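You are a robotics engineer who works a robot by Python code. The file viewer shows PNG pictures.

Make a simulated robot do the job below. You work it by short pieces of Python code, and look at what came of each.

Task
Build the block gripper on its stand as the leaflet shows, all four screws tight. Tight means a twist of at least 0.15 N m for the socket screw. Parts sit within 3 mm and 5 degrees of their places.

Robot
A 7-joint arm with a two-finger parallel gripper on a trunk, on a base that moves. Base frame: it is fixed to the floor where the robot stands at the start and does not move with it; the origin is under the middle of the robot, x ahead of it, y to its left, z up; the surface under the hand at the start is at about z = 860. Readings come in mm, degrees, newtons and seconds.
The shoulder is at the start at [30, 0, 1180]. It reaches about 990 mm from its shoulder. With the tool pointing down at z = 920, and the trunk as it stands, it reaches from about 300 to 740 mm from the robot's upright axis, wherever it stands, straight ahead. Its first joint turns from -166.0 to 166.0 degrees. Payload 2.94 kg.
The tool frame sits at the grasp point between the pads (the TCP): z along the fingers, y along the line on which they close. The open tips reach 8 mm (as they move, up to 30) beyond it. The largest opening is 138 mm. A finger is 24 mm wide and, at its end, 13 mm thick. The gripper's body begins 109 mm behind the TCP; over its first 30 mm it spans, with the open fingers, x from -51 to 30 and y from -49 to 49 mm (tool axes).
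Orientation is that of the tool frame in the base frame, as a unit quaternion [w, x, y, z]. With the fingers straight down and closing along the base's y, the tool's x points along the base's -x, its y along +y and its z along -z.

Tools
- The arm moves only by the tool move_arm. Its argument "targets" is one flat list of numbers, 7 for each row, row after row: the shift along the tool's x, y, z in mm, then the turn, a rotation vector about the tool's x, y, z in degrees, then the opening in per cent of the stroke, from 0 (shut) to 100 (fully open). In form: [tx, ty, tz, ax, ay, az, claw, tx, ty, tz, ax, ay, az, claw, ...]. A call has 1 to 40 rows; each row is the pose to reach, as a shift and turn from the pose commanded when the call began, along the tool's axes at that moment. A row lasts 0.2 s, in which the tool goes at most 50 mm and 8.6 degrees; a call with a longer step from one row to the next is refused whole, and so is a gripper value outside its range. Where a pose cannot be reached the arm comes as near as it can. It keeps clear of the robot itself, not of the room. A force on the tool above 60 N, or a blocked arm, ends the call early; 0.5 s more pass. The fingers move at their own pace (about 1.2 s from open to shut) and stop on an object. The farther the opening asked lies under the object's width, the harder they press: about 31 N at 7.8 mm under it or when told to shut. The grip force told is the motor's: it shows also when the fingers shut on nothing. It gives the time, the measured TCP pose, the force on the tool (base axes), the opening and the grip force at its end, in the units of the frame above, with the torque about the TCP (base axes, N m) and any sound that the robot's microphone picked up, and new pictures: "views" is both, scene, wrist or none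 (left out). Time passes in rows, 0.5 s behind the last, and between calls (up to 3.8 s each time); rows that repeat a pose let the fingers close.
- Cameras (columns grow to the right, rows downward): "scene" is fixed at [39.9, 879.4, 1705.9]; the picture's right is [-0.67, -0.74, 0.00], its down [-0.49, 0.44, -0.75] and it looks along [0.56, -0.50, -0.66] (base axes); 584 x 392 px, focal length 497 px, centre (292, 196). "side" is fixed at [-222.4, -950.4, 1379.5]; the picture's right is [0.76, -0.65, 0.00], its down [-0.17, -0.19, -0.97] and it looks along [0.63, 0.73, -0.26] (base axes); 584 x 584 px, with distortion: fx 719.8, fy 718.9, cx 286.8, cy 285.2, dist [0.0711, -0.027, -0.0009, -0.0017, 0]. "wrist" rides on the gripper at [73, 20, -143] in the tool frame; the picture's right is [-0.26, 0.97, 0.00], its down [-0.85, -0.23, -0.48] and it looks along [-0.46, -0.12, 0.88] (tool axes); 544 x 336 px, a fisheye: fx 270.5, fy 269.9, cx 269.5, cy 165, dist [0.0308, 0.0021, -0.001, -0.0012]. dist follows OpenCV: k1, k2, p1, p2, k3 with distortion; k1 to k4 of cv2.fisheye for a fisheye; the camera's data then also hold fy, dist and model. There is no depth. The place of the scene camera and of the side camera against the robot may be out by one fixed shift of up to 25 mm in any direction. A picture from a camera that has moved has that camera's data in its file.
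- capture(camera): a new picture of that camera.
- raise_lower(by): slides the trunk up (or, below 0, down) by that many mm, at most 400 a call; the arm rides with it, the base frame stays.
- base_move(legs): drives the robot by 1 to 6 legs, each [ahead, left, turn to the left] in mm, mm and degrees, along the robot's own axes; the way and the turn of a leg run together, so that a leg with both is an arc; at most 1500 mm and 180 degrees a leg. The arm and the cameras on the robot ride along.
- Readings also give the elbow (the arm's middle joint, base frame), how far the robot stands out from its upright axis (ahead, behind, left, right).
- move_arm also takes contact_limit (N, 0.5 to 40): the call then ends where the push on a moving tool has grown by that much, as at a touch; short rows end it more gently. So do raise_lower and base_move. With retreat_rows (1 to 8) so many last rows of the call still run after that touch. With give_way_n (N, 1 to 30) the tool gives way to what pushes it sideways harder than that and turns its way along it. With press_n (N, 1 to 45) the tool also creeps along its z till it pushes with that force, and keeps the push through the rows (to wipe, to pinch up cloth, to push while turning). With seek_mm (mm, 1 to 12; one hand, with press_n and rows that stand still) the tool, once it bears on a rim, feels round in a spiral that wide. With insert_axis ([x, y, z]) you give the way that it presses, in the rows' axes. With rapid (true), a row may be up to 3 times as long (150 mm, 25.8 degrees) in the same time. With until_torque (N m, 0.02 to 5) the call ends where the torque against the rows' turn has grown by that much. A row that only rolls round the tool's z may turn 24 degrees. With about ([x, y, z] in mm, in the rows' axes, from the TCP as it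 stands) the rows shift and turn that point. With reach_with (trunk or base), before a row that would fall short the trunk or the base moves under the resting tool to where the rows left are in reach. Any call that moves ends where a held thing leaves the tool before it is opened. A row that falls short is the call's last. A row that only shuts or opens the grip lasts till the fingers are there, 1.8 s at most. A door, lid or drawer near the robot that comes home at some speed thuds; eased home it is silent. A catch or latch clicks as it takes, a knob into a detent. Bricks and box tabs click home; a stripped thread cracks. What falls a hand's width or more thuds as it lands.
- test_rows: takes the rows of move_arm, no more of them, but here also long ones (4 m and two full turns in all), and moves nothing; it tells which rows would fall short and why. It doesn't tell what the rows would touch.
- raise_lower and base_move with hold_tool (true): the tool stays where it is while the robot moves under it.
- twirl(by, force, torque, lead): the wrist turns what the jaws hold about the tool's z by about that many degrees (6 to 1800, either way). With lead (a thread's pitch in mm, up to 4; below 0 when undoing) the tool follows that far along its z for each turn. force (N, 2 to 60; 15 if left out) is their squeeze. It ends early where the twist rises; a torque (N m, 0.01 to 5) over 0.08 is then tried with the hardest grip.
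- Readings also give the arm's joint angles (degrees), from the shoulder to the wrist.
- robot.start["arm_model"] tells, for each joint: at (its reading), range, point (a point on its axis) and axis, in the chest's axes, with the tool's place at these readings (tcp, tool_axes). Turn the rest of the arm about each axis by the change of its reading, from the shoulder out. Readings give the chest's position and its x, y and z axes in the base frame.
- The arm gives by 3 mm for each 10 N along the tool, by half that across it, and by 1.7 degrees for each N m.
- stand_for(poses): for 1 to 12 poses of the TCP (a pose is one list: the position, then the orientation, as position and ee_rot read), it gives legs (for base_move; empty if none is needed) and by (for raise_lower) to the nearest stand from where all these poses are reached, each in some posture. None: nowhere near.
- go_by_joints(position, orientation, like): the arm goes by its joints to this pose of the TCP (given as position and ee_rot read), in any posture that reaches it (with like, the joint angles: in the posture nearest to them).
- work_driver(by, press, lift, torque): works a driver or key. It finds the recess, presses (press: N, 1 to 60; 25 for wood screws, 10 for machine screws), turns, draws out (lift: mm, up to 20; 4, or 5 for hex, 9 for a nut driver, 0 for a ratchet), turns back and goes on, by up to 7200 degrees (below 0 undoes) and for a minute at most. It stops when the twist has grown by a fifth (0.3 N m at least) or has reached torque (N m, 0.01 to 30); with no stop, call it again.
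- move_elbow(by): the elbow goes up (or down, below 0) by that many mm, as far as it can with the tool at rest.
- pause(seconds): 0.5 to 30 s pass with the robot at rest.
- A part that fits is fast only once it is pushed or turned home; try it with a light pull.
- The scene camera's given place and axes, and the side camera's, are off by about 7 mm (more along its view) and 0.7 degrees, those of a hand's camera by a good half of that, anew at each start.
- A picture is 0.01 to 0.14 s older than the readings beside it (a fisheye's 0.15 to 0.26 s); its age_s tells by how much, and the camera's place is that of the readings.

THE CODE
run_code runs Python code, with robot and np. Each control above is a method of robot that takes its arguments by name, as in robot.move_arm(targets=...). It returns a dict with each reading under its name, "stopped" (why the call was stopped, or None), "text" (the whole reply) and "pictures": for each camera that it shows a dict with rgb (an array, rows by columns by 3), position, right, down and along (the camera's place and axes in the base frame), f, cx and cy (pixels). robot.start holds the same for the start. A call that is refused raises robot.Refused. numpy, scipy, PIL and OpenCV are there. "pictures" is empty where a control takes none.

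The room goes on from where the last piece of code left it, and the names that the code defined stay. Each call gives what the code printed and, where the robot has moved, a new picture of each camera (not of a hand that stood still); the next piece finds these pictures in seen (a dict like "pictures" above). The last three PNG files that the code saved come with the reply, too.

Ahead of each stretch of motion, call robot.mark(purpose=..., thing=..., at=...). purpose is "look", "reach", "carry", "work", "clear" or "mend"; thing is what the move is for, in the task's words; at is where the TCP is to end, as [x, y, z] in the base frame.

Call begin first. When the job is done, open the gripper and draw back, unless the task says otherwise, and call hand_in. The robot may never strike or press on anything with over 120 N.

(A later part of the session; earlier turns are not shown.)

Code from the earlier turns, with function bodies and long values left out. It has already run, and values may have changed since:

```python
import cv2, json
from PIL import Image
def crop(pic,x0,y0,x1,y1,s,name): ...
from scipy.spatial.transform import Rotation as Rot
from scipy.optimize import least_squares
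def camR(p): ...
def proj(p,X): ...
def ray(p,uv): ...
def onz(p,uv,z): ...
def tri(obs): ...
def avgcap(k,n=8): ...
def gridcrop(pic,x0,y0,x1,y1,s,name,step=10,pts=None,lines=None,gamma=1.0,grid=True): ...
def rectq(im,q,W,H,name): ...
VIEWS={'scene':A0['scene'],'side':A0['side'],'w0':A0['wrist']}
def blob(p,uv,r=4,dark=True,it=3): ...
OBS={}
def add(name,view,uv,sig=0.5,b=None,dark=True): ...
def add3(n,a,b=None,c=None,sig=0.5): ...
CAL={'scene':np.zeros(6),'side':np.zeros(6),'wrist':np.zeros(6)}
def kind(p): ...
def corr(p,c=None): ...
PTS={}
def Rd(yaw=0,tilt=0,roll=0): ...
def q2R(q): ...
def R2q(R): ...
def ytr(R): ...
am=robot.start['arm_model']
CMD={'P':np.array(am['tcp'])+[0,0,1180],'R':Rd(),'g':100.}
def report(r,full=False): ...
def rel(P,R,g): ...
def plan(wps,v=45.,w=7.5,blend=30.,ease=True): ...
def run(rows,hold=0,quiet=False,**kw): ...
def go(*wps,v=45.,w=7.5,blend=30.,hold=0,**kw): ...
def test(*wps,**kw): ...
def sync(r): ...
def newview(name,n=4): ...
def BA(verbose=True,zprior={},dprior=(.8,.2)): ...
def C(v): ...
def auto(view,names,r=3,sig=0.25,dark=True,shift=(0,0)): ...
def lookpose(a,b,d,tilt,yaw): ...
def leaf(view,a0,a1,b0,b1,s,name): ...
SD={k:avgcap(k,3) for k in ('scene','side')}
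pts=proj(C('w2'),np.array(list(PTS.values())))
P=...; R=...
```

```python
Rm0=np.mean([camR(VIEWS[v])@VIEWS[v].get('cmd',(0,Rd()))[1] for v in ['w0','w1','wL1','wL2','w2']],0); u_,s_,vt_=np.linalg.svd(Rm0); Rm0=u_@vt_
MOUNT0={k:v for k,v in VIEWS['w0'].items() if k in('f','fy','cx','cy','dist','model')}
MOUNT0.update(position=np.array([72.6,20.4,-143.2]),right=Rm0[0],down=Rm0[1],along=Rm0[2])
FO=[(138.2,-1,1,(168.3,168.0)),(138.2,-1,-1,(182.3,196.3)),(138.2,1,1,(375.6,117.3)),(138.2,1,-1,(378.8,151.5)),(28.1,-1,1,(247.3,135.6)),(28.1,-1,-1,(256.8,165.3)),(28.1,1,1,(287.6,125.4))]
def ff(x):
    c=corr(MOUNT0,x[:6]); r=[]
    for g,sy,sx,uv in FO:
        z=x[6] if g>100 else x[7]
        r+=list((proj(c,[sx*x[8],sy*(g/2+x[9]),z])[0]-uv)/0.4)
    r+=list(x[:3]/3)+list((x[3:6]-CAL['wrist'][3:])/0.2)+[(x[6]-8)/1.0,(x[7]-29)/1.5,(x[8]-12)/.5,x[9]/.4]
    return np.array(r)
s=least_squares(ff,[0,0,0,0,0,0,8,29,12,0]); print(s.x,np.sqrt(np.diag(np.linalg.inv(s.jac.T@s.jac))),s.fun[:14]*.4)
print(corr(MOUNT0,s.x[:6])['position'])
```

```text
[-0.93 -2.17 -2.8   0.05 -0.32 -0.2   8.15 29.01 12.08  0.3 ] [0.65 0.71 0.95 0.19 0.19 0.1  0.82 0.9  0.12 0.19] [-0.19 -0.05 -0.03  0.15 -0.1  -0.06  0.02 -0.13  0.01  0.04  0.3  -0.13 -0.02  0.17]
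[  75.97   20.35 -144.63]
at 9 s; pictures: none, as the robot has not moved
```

```python
FPAR=s.x[6:].copy(); CAL['wrist']=s.x[:6].copy()
def fingres(cw,fp):
    c=corr(MOUNT0,cw); r=[]
    for g,sy,sx,uv in FO:
        z=fp[0] if g>100 else fp[1]
        r+=list((proj(c,[sx*fp[2],sy*(g/2+fp[3]),z])[0]-uv)/0.3)
    return np.array(r+[(fp[0]-8)/1.0,(fp[1]-29)/1.5,(fp[2]-12)/.5,fp[3]/.4])
def mount(): return corr(MOUNT0,CAL['wrist'])
def toolof(c):
    m=mount(); R=camR(c).T@camR(m); return c['position']-R@m['position'],R
def camof(P,R,m=None):
    m=mount() if m is None else m
    q=dict(m); q['position']=P+R@m['position']; q['right'],q['down'],q['along']=camR(m)@R.T; return q
EXTRA=[]   # functions of dict name->X giving extra residuals
def BA(verbose=True,dprior=(.7,.15),quiet=False):
    global FPAR
    names=[n for n in OBS if len(OBS[n])>=2]
    X0=np.array([PTS[n] if n in PTS else tri([(C(v),o[0]) for v,o in OBS[n].items()])[0] for n in names])
    byv={}
    for i,n in enumerate(names):
        for v,(uv,s) in OBS[n].items(): byv.setdefault(v,[]).append((i,uv,s))
    byv={v:(np.array([a[0] for a in l]),np.array([a[1] for a in l]),np.array([a[2] for a in l])) for v,l in byv.items()}
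    ks=['scene','side','wrist']; wv=[v for v in byv if kind(VIEWS[v])=='wrist']; o=22+6*len(wv)
    def f(x,ret=False):
        cal={k:x[6*i:6*i+6] for i,k in enumerate(ks)}; dv=x[22:o].reshape(-1,6); X=x[o:].reshape(-1,3); r=[]; out={}
        for v,(idx,uv,s) in byv.items():
            c=cal[kind(VIEWS[v])]
            if v in wv: c=c+dv[wv.index(v)]
            e=proj(corr(VIEWS[v],c),X[idx])-uv; out[v]=e; r.append((e/s[:,None]).ravel())
        r+= [cal['scene']/[15,15,15,.6,.6,.6],cal['side']/[15,15,15,.6,.6,.6],cal['wrist']/[3,3,3,.35,.35,.35],(dv/np.repeat(dprior,3)).ravel(),fingres(cal['wrist'],x[18:22])]
        dX=dict(zip(names,X))
        for g in EXTRA: r.append(np.atleast_1d(g(dX)))
        return out if ret else np.concatenate(r)
    x0=np.concatenate([CAL[k] for k in ks]+[FPAR]+[VIEWS[v].get('dv',np.zeros(6)) for v in wv]+[X0.ravel()])
    s=least_squares(f,x0,loss='soft_l1',f_scale=2.0,x_scale='jac',ftol=1e-6)
    for i,k in enumerate(ks): CAL[k]=s.x[6*i:6*i+6].copy()
    FPAR=s.x[18:22].copy()
    for i,v in enumerate(wv): VIEWS[v]['dv']=s.x[22+6*i:28+6*i].copy()
    for n,x in zip(names,s.x[o:].reshape(-1,3)): PTS[n]=x
    out=f(s.x,True); sd=np.sqrt(np.diag(np.linalg.inv(s.jac.T@s.jac)))
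    print('wrist',CAL['wrist'],'sd',sd[12:18],'F',FPAR)
    for v in out:
        e=np.linalg.norm(out[v],axis=1); ex=''
        if 'cmd' in VIEWS[v]:
            P,R=toolof(C(v)); ex='est-cmd %s %s'%(P-VIEWS[v]['cmd'][0],np.degrees(Rot.from_matrix(R@VIEWS[v]['cmd'][1].T).as_rotvec()))
        if not quiet or v==wv[-1]: print(v,len(e),'rms %.2f'%np.sqrt((e**2).mean()),[(names[byv[v][0][i]],round(float(e[i]),1)) for i in np.where(e>1.0)[0]],ex)
    if verbose:
        for n in (names if verbose is True else verbose): print(n,PTS[n].round(1),end=' | ')
        print()
EXTRA.append(lambda X:np.array([X[n][2]-X['sPL'][2] for n in ('sFR','sNR','sFL','sNL','sPR','tFR','tNR','tNL')])/0.1)
EXTRA.append(lambda X:np.array([X['pin1'][2]-X['pin2'][2],X['fit1'][2]-X['fit2'][2],X['scr1'][2]-X['scr4'][2],X['scr1'][2]-X['scr2'][2],X['scr1'][2]-X['scr3'][2],X['rkNL'][2]-X['rkNR'][2],X['ktNL'][2]-X['rkNR'][2],X['ktNR'][2]-X['rkNR'][2],X['ktFR'][2]-X['ktNR'][2],X['bNL'][2]-X['bNR'][2]])/0.2)
BA(['sFR','sNR','sFL','sNL','sPR','sPL','pin1','pin2','fit1','fit2','knob','scr1','scr4','hshaft','bNL','rkNL','rkTNL','rkUNL'])
```

```text
wrist [-0.63 -2.3  -2.96  0.01 -0.41 -0.22] sd [0.44 0.7  0.89 0.19 0.13 0.08] F [ 8.14 29.03 12.09  0.35]
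scene 59 rms 0.19 [] 
side 59 rms 0.28 [] 
w0 37 rms 0.37 [] 
w1 30 rms 0.20 [] est-cmd [1.2  0.92 0.41] [ 0.08 -0.03  0.05]
w2 19 rms 0.11 [] est-cmd [0.71 0.38 0.5 ] [-0.19 -0.23 -0.08]
sFR [571.5 172.9 913.9] | sNR [535.5 171.2 913.9] | sFL [565.7 294.8 913.9] | sNL [529.8 293.2 913.9] | sPR [560.  203.4 913.9] | sPL [557.2 263.4 913.9] | pin1 [700.2  -0.2 901.5] | pin2 [702.  -45.5 901.5] | fit1 [704.3 -90.6 899.1] | fit2 [ 706.5 -135.5  899.1] | knob [ 708.5 -180.9  898.4] | scr1 [748.2 -13.  929.8] | scr4 [ 755.4 -163.7  929.8] | hshaft [729.9 265.1 885.3] | bNL [486.3 329.2 867.5] | rkNL [672.5  33.5 862.5] | rkTNL [677.5  16.  879.3] | rkUNL [725.   17.8 892.9] |
at 9 s; pictures: none, as the robot has not moved
```

```python
CMD['P']=CMD['P']+[0.7,0.45,0.55]
def pct(gap): return float(np.clip((gap-0.5)/1.377,0,100))
def grip(g): return (CMD['P'].copy(),CMD['R'].copy(),g)
def pick(P,R,gopen,gclose=0,via=None,v=30):
    rows=plan(([(via,R,gopen)] if via is not None else [])+[(P,R,gopen)],v=v,blend=15)
    rows+=[(np.array(P,float),R,gclose)]*2
    return run(rows)
R=Rd(3)
r=pick([700.2,-0.2,917.5],R,20,via=[700.2,-0.2,945])
if 5<r['finger_gap']<11:
    robot.mark(purpose='carry',thing='first dowel pin to the stand',at=[557,263,955])
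    go(([700.2,-0.2,975],R,0),([640,110,1000],R,0),([557.2,263.4,985],R,0),hold=1)
    newview('w3',6); SD={k:avgcap(k,3) for k in ('scene','side')}
    pts=proj(C('w3'),np.array(list(PTS.values())))
    gridcrop(VIEWS['w3'],140,50,400,230,6,'a.png',step=10,pts=pts)
    ax=[CMD['P']+CMD['R']@np.array([0,0,z]) for z in (20,30,40,50,60)]
    gridcrop(SD['side'],150,270,230,350,12,'b.png',step=5,pts=proj(C(SD['side']),ax))
    gridcrop(SD['scene'],320,180,400,260,12,'c.png',step=5,pts=proj(C(SD['scene']),ax))
```

```text
t 11.2 stop None P [699.3   1.1 918.2] ytr [ 2.86  0.11 -0.12] P-cmd [-0.9  1.3  0.7] F [0.4, 0.6, -0.4] T [0.0, 0.0, 0.0] gap 9.3 gf 30.6 
   q [5.3, 45.3, -22.6, 93.4, 22.2, 45.7, -40.7] trunk [-400.0, 54.0] {'mean force': [-0.28, -0.03, -0.02], "joints allow a turn about the tool's z of": [240.0, -190.0]}
t 13.8 stop None P [559.9 263.1 988.2] ytr [ 2.86  0.11 -0.12] P-cmd [ 2.7 -0.3  3.2] F [0.7, 0.2, -0.2] T [-0.01, -0.02, 0.03] gap 9.3 gf 30.9 
   q [-34.1, 16.7, -26.3, 128.0, 11.7, 37.6, -3.7] trunk [-400.0, 54.0] {"joints allow a turn about the tool's z of": [220.0, -240.0]}
at 14 s; pictures: scene, wrist, side, a.png, b.png, c.png
```

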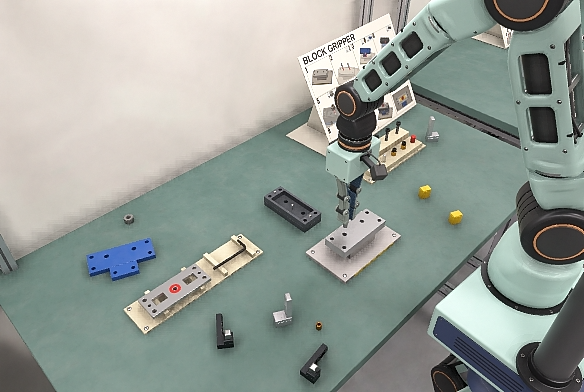

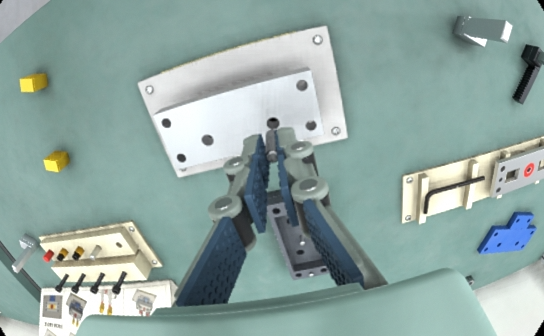

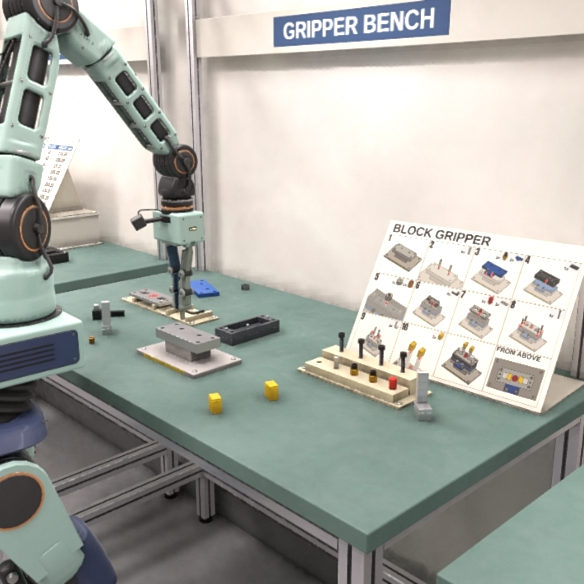

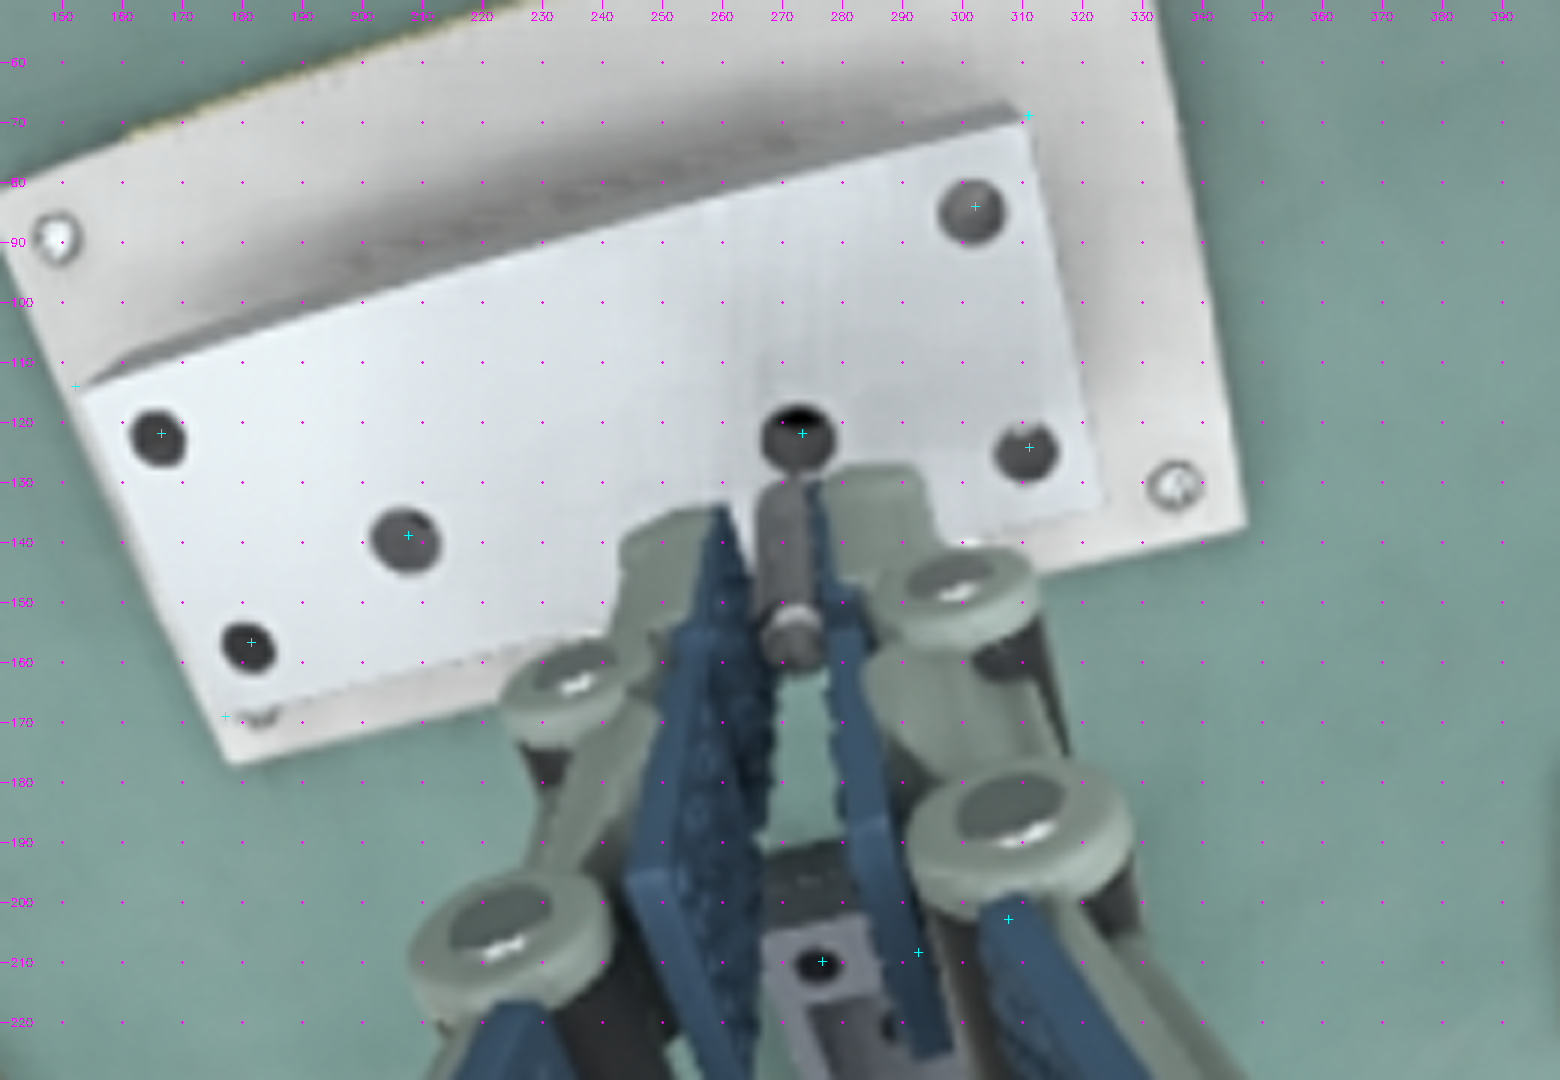

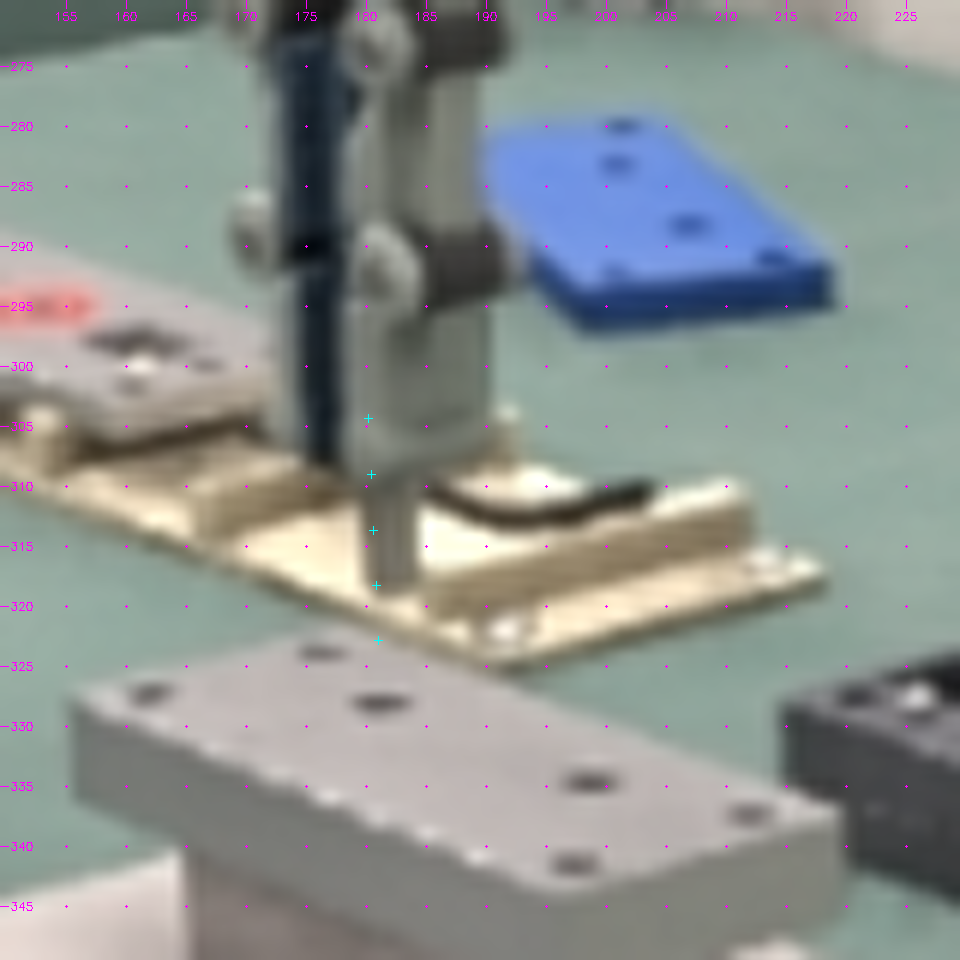

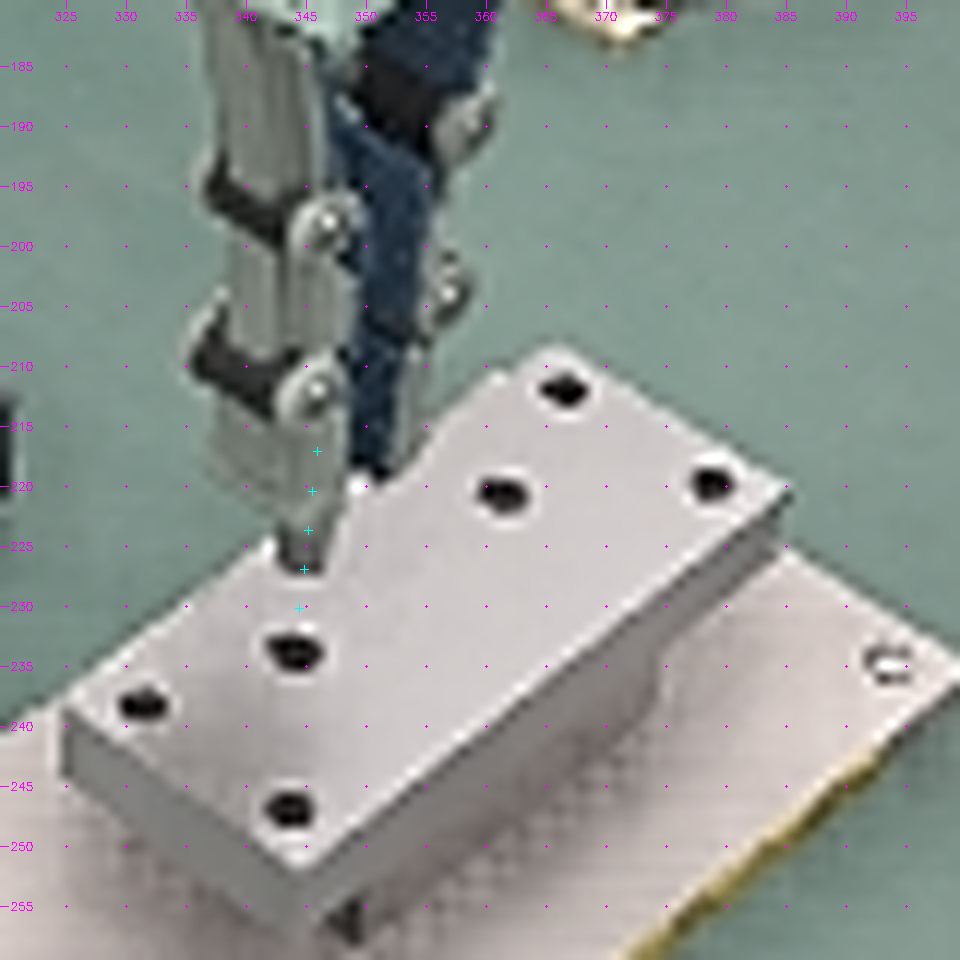

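```python
from scipy.ndimage import map_coordinates, gaussian_filter
def tipz(gap): return 30-(65-np.sqrt(65**2-(gap/2-20.3)**2))
def gmask(gap,extra=()):
    m=np.zeros((336,544),np.uint8); c=mount(); t=tipz(gap); h=gap/2
    def hull(pts): cv2.fillConvexPoly(m,cv2.convexHull(np.round(proj(c,pts)).astype(np.int32)),1)
    for s in(-1,1):
        hull([[x,s*y,z] for x in(-12.5,12.5) for y in(h-.3,h+14) for z in(t+.5,t-80)])
        for zz in (t-37,t-80): hull([[x,s*y,z] for x in(-17,17) for y in(h+3,h+22) for z in(zz-9,zz+9)])
        hull([[x,s*y,t-80] for x in(-14,14) for y in(h,h+22)]+[[x,s*y,-112] for x in(-14,14) for y in(15,45)])
    for e in extra: hull(e)
    cv2.fillPoly(m,[np.array([(70,336),(82,311),(152,310),(153,304),(355,278),(362,286),(400,279),(448,264),(462,268),(500,336)],np.int32)],1)
    return cv2.dilate(m,np.ones((5,5),np.uint8))
def seg(a,b,step=2.,trim=1.5):
    a=np.array(a,float);b=np.array(b,float);L=np.linalg.norm(b-a);t=(b-a)/L
    s=np.linspace(trim,L-trim,max(2,int(L/step))); return np.hstack([a+s[:,None]*t,np.tile(t,(len(s),1))])
def circ(c,r,n=20,a0=0,a1=360):
    a=np.radians(np.linspace(a0,a1,n,endpoint=(a1-a0<360))); z=0*a
    return np.hstack([np.array(c,float)+r*np.stack([np.cos(a),np.sin(a),z],1),np.stack([-np.sin(a),np.cos(a),z],1)])
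def poly(pts,z,step=2.,skip=(),trim=1.5):
    return np.vstack([seg([*pts[i],z],[*pts[(i+1)%len(pts)],z],step,trim) for i in range(len(pts)) if i not in skip])
def rect(cx,cy,hx,hy,z,step=2.,skip=(),trim=1.5):
    # edges: 0 = -x side, 1 = +y side, 2 = +x side, 3 = -y side
    return poly([(cx-hx,cy-hy),(cx-hx,cy+hy),(cx+hx,cy+hy),(cx+hx,cy-hy)],z,step,skip,trim)
def xf(E,P,R): return np.hstack([E[:,:3]@R.T+P,E[:,3:]@R.T])
def Rz(a): return Rot.from_euler('z',a,degrees=True).as_matrix()
def Rv(v): return Rot.from_rotvec(np.radians(v)).as_matrix()
def find_edges(p,uv,nrm,rad,mask=None,thr=2.0):
    im=p.get('rgbf'); 
    if im is None: im=p['rgb'].astype(np.float32)
    if 'sm' not in p: p['sm']=gaussian_filter(im,(0.5,0.5,0))
    im=p['sm']; s=np.arange(-rad-.75,rad+.76,.25)
    q=uv[:,None,:]+s[None,:,None]*nrm[:,None,:]
    pr=np.stack([map_coordinates(im[...,k],[q[...,1],q[...,0]],order=3,mode='nearest') for k in range(3)],-1)
    g=np.sqrt(((pr[:,4:]-pr[:,:-4])**2).mean(-1)); ss=s[2:-2]
    ismax=np.zeros_like(g,bool); ismax[:,1:-1]=(g[:,1:-1]>=g[:,:-2])&(g[:,1:-1]>g[:,2:])
    sc=np.where(ismax,np.sqrt(g)*np.exp(-.5*(ss/(rad*.8))**2),0); k=sc.argmax(1); i=np.arange(len(uv)); k=np.clip(k,1,len(ss)-2)
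    a,b,c=g[i,k-1],g[i,k],g[i,k+1]; d=ss[k]+.25*.5*(a-c)/np.minimum(a-2*b+c,-1e-6)
    ok=(sc.max(1)>0)&(b>thr)&(uv[:,0]>3)&(uv[:,1]>3)&(uv[:,0]<im.shape[1]-4)&(uv[:,1]<im.shape[0]-4)
    if mask is not None: ok&=mask[np.clip(uv[:,1].round().astype(int),0,mask.shape[0]-1),np.clip(uv[:,0].round().astype(int),0,mask.shape[1]-1)]==0
    return d,ok,b
def efit(fn,x0,sig,rads=(3,2,1.5,1.2),x00=None,thr=2.0,esig=0.6):
    """fn(x)-> list of (picture, camera, edges Nx6, mask)"""
    x=np.array(x0,float); x00=x.copy() if x00 is None else np.array(x00,float); sig=np.array(sig,float)
    for rad in rads:
        T=[]
        for p,c,E,m in fn(x):
            uv=proj(c,E[:,:3]); t=proj(c,E[:,:3]+.1*E[:,3:])-uv; t/=np.linalg.norm(t,axis=1)[:,None]; n=np.stack([-t[:,1],t[:,0]],1)
            d,ok,st=find_edges(p,uv,n,rad,m,thr); T.append((uv+d[:,None]*n,n,ok,np.clip(st/15,.3,1)))
        def res(x):
            return np.concatenate([(((proj(c,E[:,:3])-q)*n).sum(1)*w)[ok]/esig for (p,c,E,m),(q,n,ok,w) in zip(fn(x),T)]+[(x-x00)/sig])
        s=least_squares(res,x,loss='cauchy',f_scale=max(.6,rad/2.5),diff_step=None,x_scale=sig); x=s.x
    e=s.fun[:-len(x)]*esig; sd=np.sqrt(np.diag(np.linalg.pinv(s.jac.T@s.jac)))
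    print('efit n=%d med|e|=%.2f'%(len(e),np.median(np.abs(e))),'x',x,'sd',sd); return x
def show(p,c,E,name,s=6,box=None,gamma=1.0,pad=12,pts=None,step=10,ret=False):
    uv=proj(c,E[:,:3])
    if box is None: box=(uv[:,0].min()-pad,uv[:,1].min()-pad,uv[:,0].max()+pad,uv[:,1].max()+pad)
    x0,y0=max(0,int(box[0])),max(0,int(box[1]))
    im=gridcrop(p,*box,s,None,step=step,gamma=gamma,pts=pts)
    for u,v in uv: cv2.circle(im,(int(round(((u-x0+.5)*s-.5)*16)),int(round(((v-y0+.5)*s-.5)*16))),20,(255,70,0),-1,cv2.LINE_AA,4)
    if name: Image.fromarray(im).save(name)
    if ret: return im
def cyl(c,r,z0,z1,eye,step=1.5):
    """the two silhouette lines of an upright cylinder seen from eye (same frame)"""
    d=np.array(eye[:2])-np.array(c[:2]); D=np.linalg.norm(d); a=np.arctan2(d[1],d[0]); b=np.arccos(min(r/D,1))
    return np.vstack([seg([c[0]+r*np.cos(a+k*b),c[1]+r*np.sin(a+k*b),z0],[c[0]+r*np.cos(a+k*b),c[1]+r*np.sin(a+k*b),z1],step,0) for k in(-1,1)])
def arc(c,r,eye,near=True,half=80,n=12):
    a=np.degrees(np.arctan2(eye[1]-c[1],eye[0]-c[0]))+(0 if near else 180); return circ(c,r,n,a-half,a+half)
# hole centres in w3 by circle fits
def holefit(view,name,r,mask=None,store=True):
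    c=C(view); X=PTS[name]
    x=efit(lambda x:[(VIEWS[view],c,circ(X+[x[0],x[1],0],x[2],28),mask)],[0,0,r],[3,3,1])
    if store: OBS[name][view]=(proj(c,X+[x[0],x[1],0])[0],0.12)
m3=gmask(9.3)
for n,rr in dict(sFR=4,sNR=4,sFL=4,sNL=4,sPR=5,sPL=5).items(): holefit('w3',n,rr,m3)
auto('w3',['hFR','hFL'],3,0.4,shift=(-.5,1)); auto('w3',['hNR'],5,0.4,shift=(-.5,1)); auto('w3',['cvNR','cvFR','plFR','plPR'],2,0.5,shift=(-.5,.5))
BA(['sFR','sNR','sFL','sNL','sPR','sPL','pin2'])
gridcrop(VIEWS['w3'],245,110,305,175,18,'a.png',step=5,gamma=.7)
gridcrop(VIEWS['w3'],0,0,544,336,3,'b.png',step=20,pts=proj(C('w3'),np.array(list(PTS.values()))))
```

```text
efit n=28 med|e|=0.09 x [ 0.78 -0.73  4.4 ] sd [0.19 0.18 0.13]
efit n=28 med|e|=0.04 x [ 0.81 -0.79  4.48] sd [0.16 0.17 0.12]
efit n=20 med|e|=0.10 x [ 0.93 -0.59  4.52] sd [0.25 0.19 0.15]
efit n=28 med|e|=0.08 x [ 0.74 -0.67  4.59] sd [0.15 0.15 0.1 ]
efit n=28 med|e|=0.06 x [ 0.77 -0.66  5.28] sd [0.17 0.16 0.12]
efit n=21 med|e|=0.08 x [ 0.98 -0.75  5.28] sd [0.25 0.16 0.15]
hFR [-0.4  0.7]; hFL [-0.4  0.6]; 
hNR [-0.7  0.8]; 
cvNR [-0.3  0.8]; cvFR [-0.4  0.6]; plFR [-0.3  0.8]; plPR [-0.5  0.6]; 
wrist [-0.58 -2.39 -2.95 -0.01 -0.43 -0.21] sd [0.4  0.65 0.89 0.17 0.12 0.07] F [ 8.14 29.02 12.09  0.35]
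scene 59 rms 0.19 [] 
side 59 rms 0.28 [] 
w0 37 rms 0.37 [] 
w1 30 rms 0.20 [] est-cmd [1.29 0.78 0.38] [ 0.07 -0.04  0.03]
w3 13 rms 0.06 [] est-cmd [ 2.02 -1.38  1.65] [-0.03 -0.   -0.08]
w2 19 rms 0.11 [] est-cmd [0.81 0.24 0.72] [-0.2  -0.25 -0.09]
sFR [571.8 172.6 914.2] | sNR [535.8 170.9 914.2] | sFL [566.  294.4 914.2] | sNL [530.1 292.7 914.3] | sPR [560.2 203.1 914.3] | sPL [557.6 262.9 914.2] | pin2 [702.1 -45.6 902. ] |
at 14 s; pictures: a.png, b.png
```

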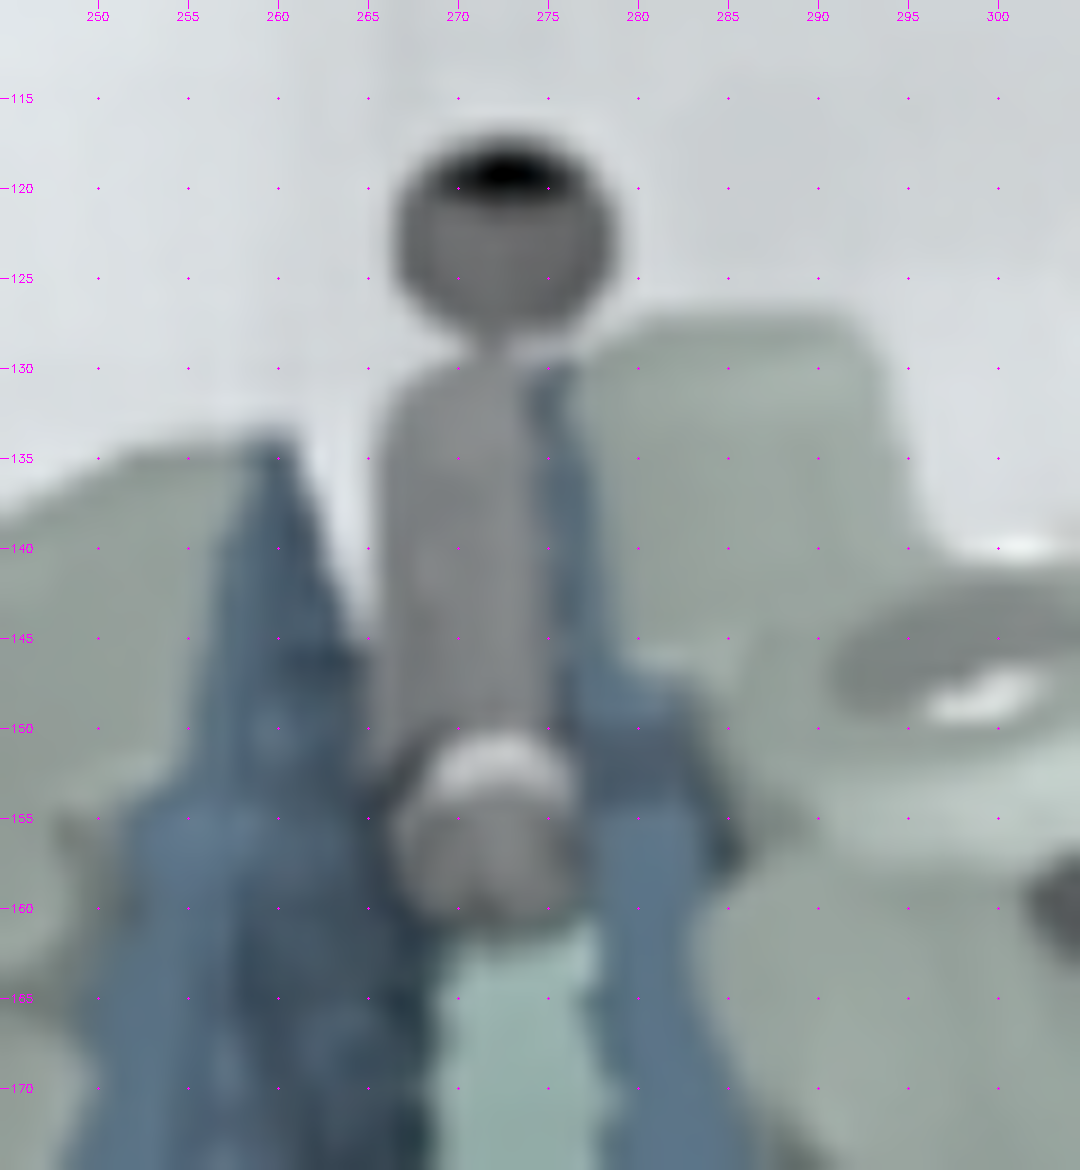

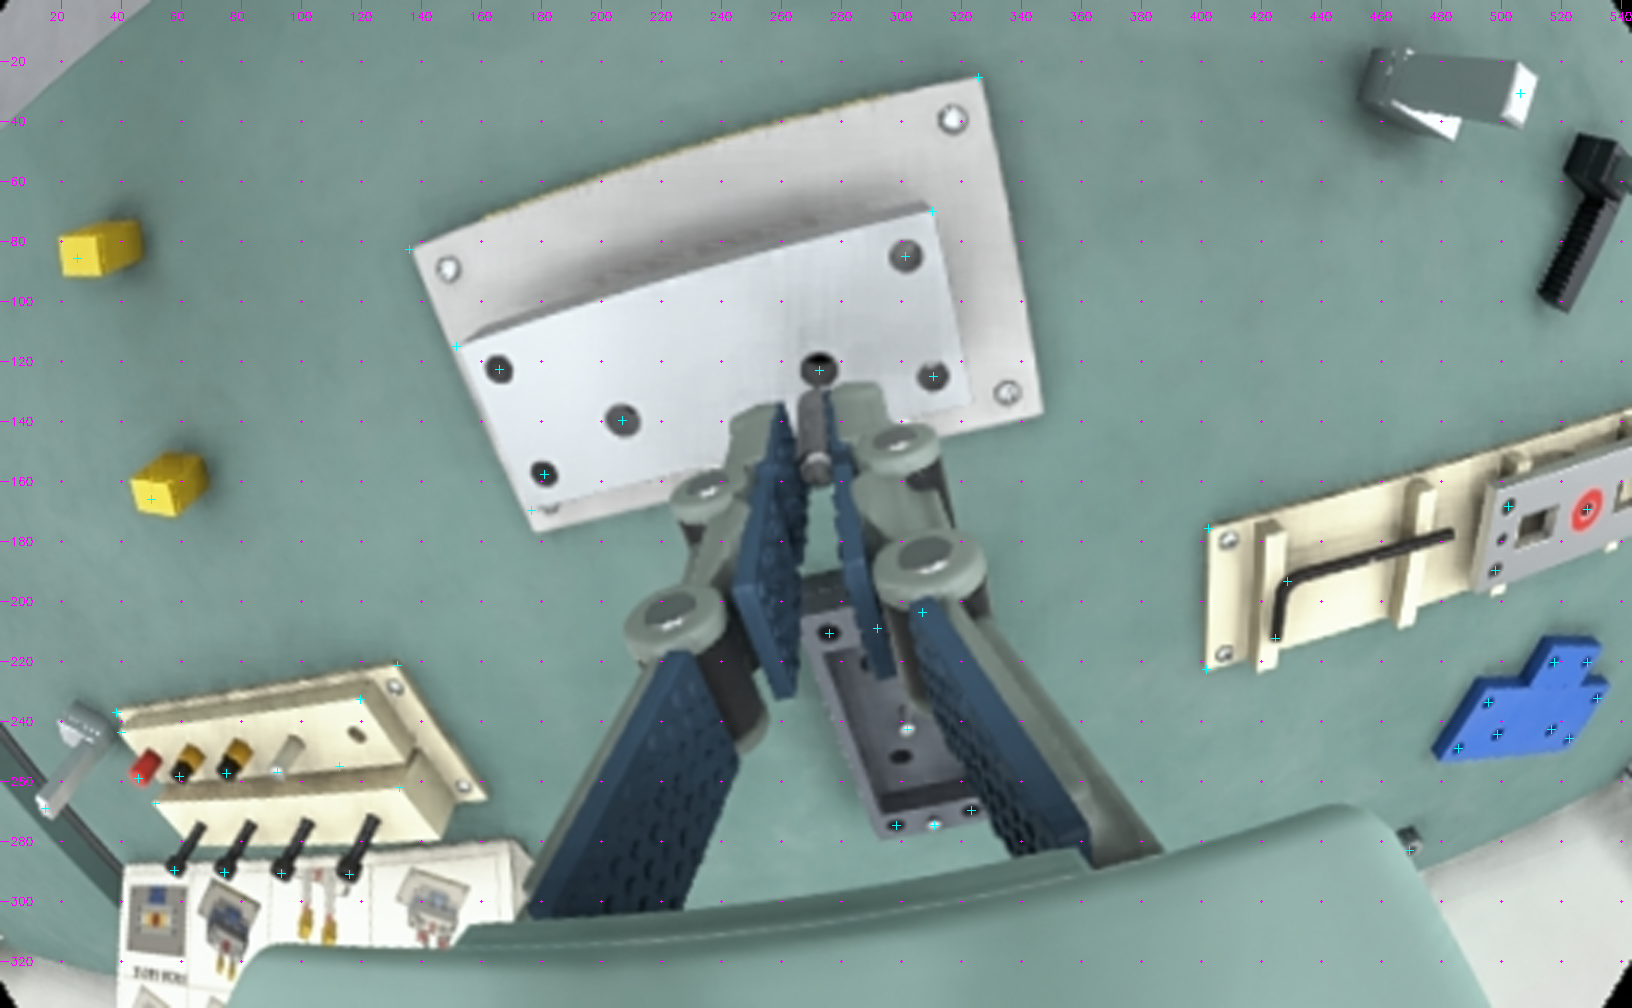

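```python
m=mount(); print('pin top in tool',onz(m,(271.8,156.6),16.3),'bottom rim',onz(m,(271.5,129.3),52))
def rebase(view):
    P,R=toolof(C(view)); d=P-CMD['P']; CMD['P']=P.copy(); print('rebased by',d)
rebase('w3')
pt=onz(m,(271.8,156.6),16.3); R=Rd(3)
T=PTS['sPL']-R@np.array([pt[0],0,0]); print(T)
go(([T[0],T[1],970],R,0),v=15)
r=go(([T[0],T[1],948],R,0),v=4,contact_limit=6)
```

```text
pin top in tool [-1.92 -0.49 16.3 ] bottom rim [ 3.79  0.73 52.  ]
rebased by [ 2.02 -1.38  1.65]
[555.67 262.85 914.25]
t 14.7 stop None P [554.1 263.2 968.8] ytr [ 2.86  0.11 -0.12] P-cmd [-1.57  0.35 -1.2 ] F [-0.3, 0.3, -1.5] T [-0.03, 0.01, -0.01] gap 9.3 gf 30.6 
   q [-33.3, 18.6, -25.0, 129.5, 13.4, 34.2, -4.9] trunk [-400.0, 54.0] {"joints allow a turn about the tool's z of": [220.0, -240.0]}
t 15.7 stop stopped in row 3: the force on the tool changed by as much as was asked; the commanded pose now lies on the row's line, as far along as the tool got P [554.2 263.3 967.8] ytr [ 2.86  0.11 -0.12] P-cmd [0. 0. 0.] F [0.0, 0.4, 1.0] T [-0.03, -0.01, 0.01] gap 9.3 gf 31.1 
   q [-33.1, 18.8, -24.9, 129.5, 13.6, 34.1, -5.1] trunk [-400.0, 54.0] {"joints allow a turn about the tool's z of": [220.0, -240.0], 'stopped in row 3': "the force on the tool changed by as much as was asked; the commanded pose now lies on the row's line, as far along as the tool got"}
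   TEXT: []
at 16 s; pictures: scene, wrist, side
```

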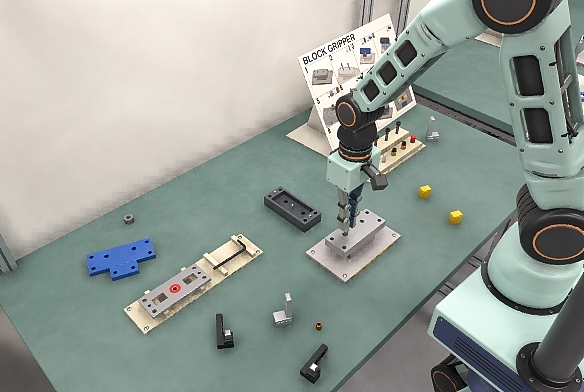

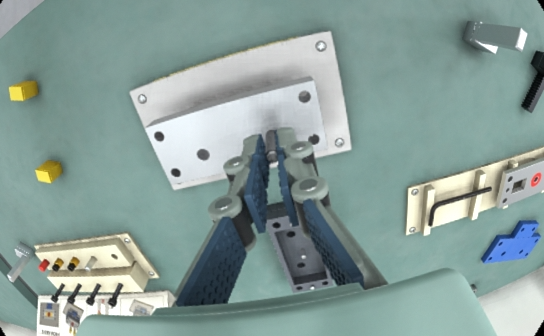

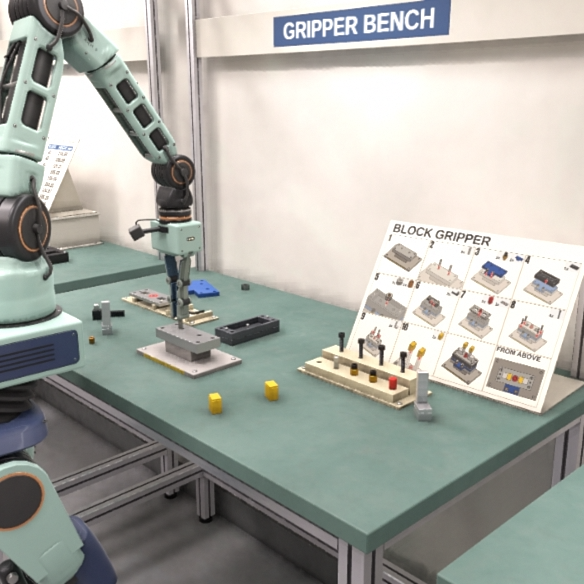

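```python
Ht=np.array([PTS[n] for n in ('sNR','sNL','sFL','sFR')]); SO=Ht.mean(0); d=(Ht[1]-Ht[0])+(Ht[2]-Ht[3]); SY=np.degrees(np.arctan2(-d[0],d[1])); SR=Rz(SY)
def S2W(p): return SO+np.array(p,float)@SR.T
def W2S(p): return (np.array(p,float)-SO)@SR
print(SO,SY,{n:W2S(PTS[n]) for n in ('sNR','sFL','sPR','sPL','tNL','tFR','bNL','bNR')})
def standE(d,top=True,holes=('sNR','sNL','sFL','sFR','sPR','sPL')):
    E=[rect(0,0,d[2],d[3],d[4],3,skip=(0,2)),seg([-d[2],-99,d[4]],[-d[2],-76,d[4]]),seg([-d[2],99,d[4]],[-d[2],76,d[4]]),seg([d[2],-99,d[4]],[d[2],-80,d[4]]),seg([d[2],99,d[4]],[d[2],80,d[4]])]
    if top: E+=[rect(0,0,d[0],d[1],0,3)]+[circ(W2S(PTS[n]),4.5 if n[1]!='P' else 5.28,20) for n in holes]
    return xf(np.vstack(E),SO,SR)
newview('w4',4)
x=efit(lambda x:[(VIEWS['w3'],C('w3'),standE(x),m3),(VIEWS['side'],C('side'),xf(rect(0,0,x[2],x[3],x[4],5,skip=(1,2)),SO,SR),None),(VIEWS['scene'],C('scene'),xf(rect(0,0,x[2],x[3],x[4],5,skip=(2,3)),SO,SR),None)],[29,71,60,100,-46],[2]*5); SDIM=x
def localize(view,E,mask=None,sig=(1.2,.2),rads=(4,2.5,1.5,1.2)):
    p=VIEWS[view]; P0_,R0_=toolof(corr(p)); 
    x=efit(lambda x:[(p,camof(P0_+x[:3],Rv(x[3:])@R0_),E,mask)],np.zeros(6),np.repeat(sig,3),rads)
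    P,R=P0_+x[:3],Rv(x[3:])@R0_; p['cam']=camof(P,R); p['tool']=(P,R)
    print(view,'tool',P,'ytr',ytr(R),'in stand',W2S(P),'est-cmd',P-p['cmd'][0]); return P,R
localize('w3',standE(SDIM),m3)
P,R=localize('w4',standE(SDIM,holes=('sNR','sNL','sFR','sPR')),m3)
print('hole in tool',R.T@(PTS['sPL']-P))
Et=np.vstack([arc([pt[0],0,52],5,m['position']),cyl([pt[0],0],5,20,50,m['position']),circ([pt[0],0,17.5],5)])
show(VIEWS['w4'],VIEWS['w4']['cam'],np.vstack([standE(SDIM),xf(Et,P,R)]),'a.png',6)
gridcrop(VIEWS['w4'],245,110,305,175,14,'b.png',step=5,gamma=.7)
```

```text
[550.92 232.64 914.25] 2.699123457981552 {'sNR': array([-18.  , -60.97,  -0.  ]), 'sFL': array([18.01, 60.98, -0.01]), 'sPR': array([  7.92, -29.96,   0.01]), 'sPL': array([ 8.09, 29.96,  0.  ]), 'tNL': array([-28.44,  70.59,   0.  ]), 'tFR': array([ 29.05, -70.72,   0.  ]), 'bNL': array([-59.56,  98.99, -46.35]), 'bNR': array([ -59.97, -100.02,  -46.35])}
Traceback (most recent call last):
  File "code22", line 11, in <module>
    x=efit(lambda x:[(VIEWS['w3'],C('w3'),standE(x),m3),(VIEWS['side'],C('side'),xf(rect(0,0,x[2],x[3],x[4],5,skip=(1,2)),SO,SR),None),(VIEWS['scene'],C('scene'),xf(rect(0,0,x[2],x[3],x[4],5,skip=(2,3)),SO,SR),None)],[29,71,60,100,-46],[2]*5); SDIM=x
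  File "code20", line 52, in efit
    s=least_squares(res,x,loss='cauchy',f_scale=max(.6,rad/2.5),diff_step=None,x_scale=sig); x=s.x
  File "code20", line 51, in res
    return np.concatenate([(((proj(c,E[:,:3])-q)*n).sum(1)*w)[ok]/esig for (p,c,E,m),(q,n,ok,w) in zip(fn(x),T)]+[(x-x00)/sig])
                              ~~~~~~~~~~~~~~~^~
ValueError: operands could not be broadcast together with shapes (366,2) (372,2)
at 16 s; pictures: none, as the robot has not moved
```

```python
_CNT={'mode':None,'l':[],'i':0}
def seg(a,b,step=2.,trim=1.5):
    a=np.array(a,float);b=np.array(b,float);L=np.linalg.norm(b-a);t=(b-a)/L; n=max(2,int(L/step))
    if _CNT['mode']=='rec': _CNT['l'].append(n)
    elif _CNT['mode']=='play': n=_CNT['l'][_CNT['i']]; _CNT['i']+=1
    s=np.linspace(trim,L-trim,n); return np.hstack([a+s[:,None]*t,np.tile(t,(n,1))])
_efit=efit
def efit(fn,*a,**k):
    first=[True]
    def f2(x):
        if first[0]: _CNT.update(mode='rec',l=[],i=0); first[0]=False
        else: _CNT.update(mode='play',i=0)
        try: return fn(x)
        finally: _CNT['mode']=None
    return _efit(f2,*a,**k)
x=efit(lambda x:[(VIEWS['w3'],C('w3'),standE(x),m3),(VIEWS['side'],C('side'),xf(rect(0,0,x[2],x[3],x[4],5,skip=(1,2)),SO,SR),None),(VIEWS['scene'],C('scene'),xf(rect(0,0,x[2],x[3],x[4],5,skip=(2,3)),SO,SR),None)],[29,71,60,100,-46],[2]*5); SDIM=x
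def localize(view,E,mask=None,sig=(1.2,.2),rads=(4,2.5,1.5,1.2)):
    p=VIEWS[view]; P0_,R0_=toolof(corr(p)); 
    x=efit(lambda x:[(p,camof(P0_+x[:3],Rv(x[3:])@R0_),E,mask)],np.zeros(6),np.repeat(sig,3),rads)
    P,R=P0_+x[:3],Rv(x[3:])@R0_; p['cam']=camof(P,R); p['tool']=(P,R)
    print(view,'tool',P,'ytr',ytr(R),'in stand',W2S(P),'est-cmd',P-p['cmd'][0]); return P,R
localize('w3',standE(SDIM),m3)
P,R=localize('w4',standE(SDIM,holes=('sNR','sNL','sFR','sPR')),m3)
print('hole in tool',R.T@(PTS['sPL']-P))
Et=np.vstack([arc([pt[0],0,52],5,m['position']),cyl([pt[0],0],5,20,50,m['position']),circ([pt[0],0,17.5],5)])
show(VIEWS['w4'],VIEWS['w4']['cam'],np.vstack([standE(SDIM),xf(Et,P,R)]),'a.png',6)
gridcrop(VIEWS['w4'],245,110,305,175,14,'b.png',step=5,gamma=.7)
```

```text
efit n=444 med|e|=0.10 x [ 28.68  70.53  59.66  99.69 -47.12] sd [0.08 0.15 0.11 0.1  0.14]
efit n=315 med|e|=0.09 x [-0.33  0.28 -0.17 -0.03  0.02  0.03] sd [0.16 0.16 0.19 0.08 0.1  0.05]
w3 tool [559.22 262.09 986.59] ytr [ 2.93  0.02 -0.07] in stand [ 9.67 29.03 72.35] est-cmd [ 2.02 -1.31  1.59]
efit n=301 med|e|=0.13 x [ 0.24 -0.79 -0.18  0.18  0.09  0.2 ] sd [0.14 0.17 0.18 0.09 0.11 0.05]
w4 tool [554.59 262.97 966.99] ytr [2.99 0.   0.02] in stand [ 5.09 30.12 52.74] est-cmd [ 0.39 -0.33 -0.81]
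hole in tool [-2.99 -0.19 52.74]
at 16 s; pictures: a.png, b.png
```

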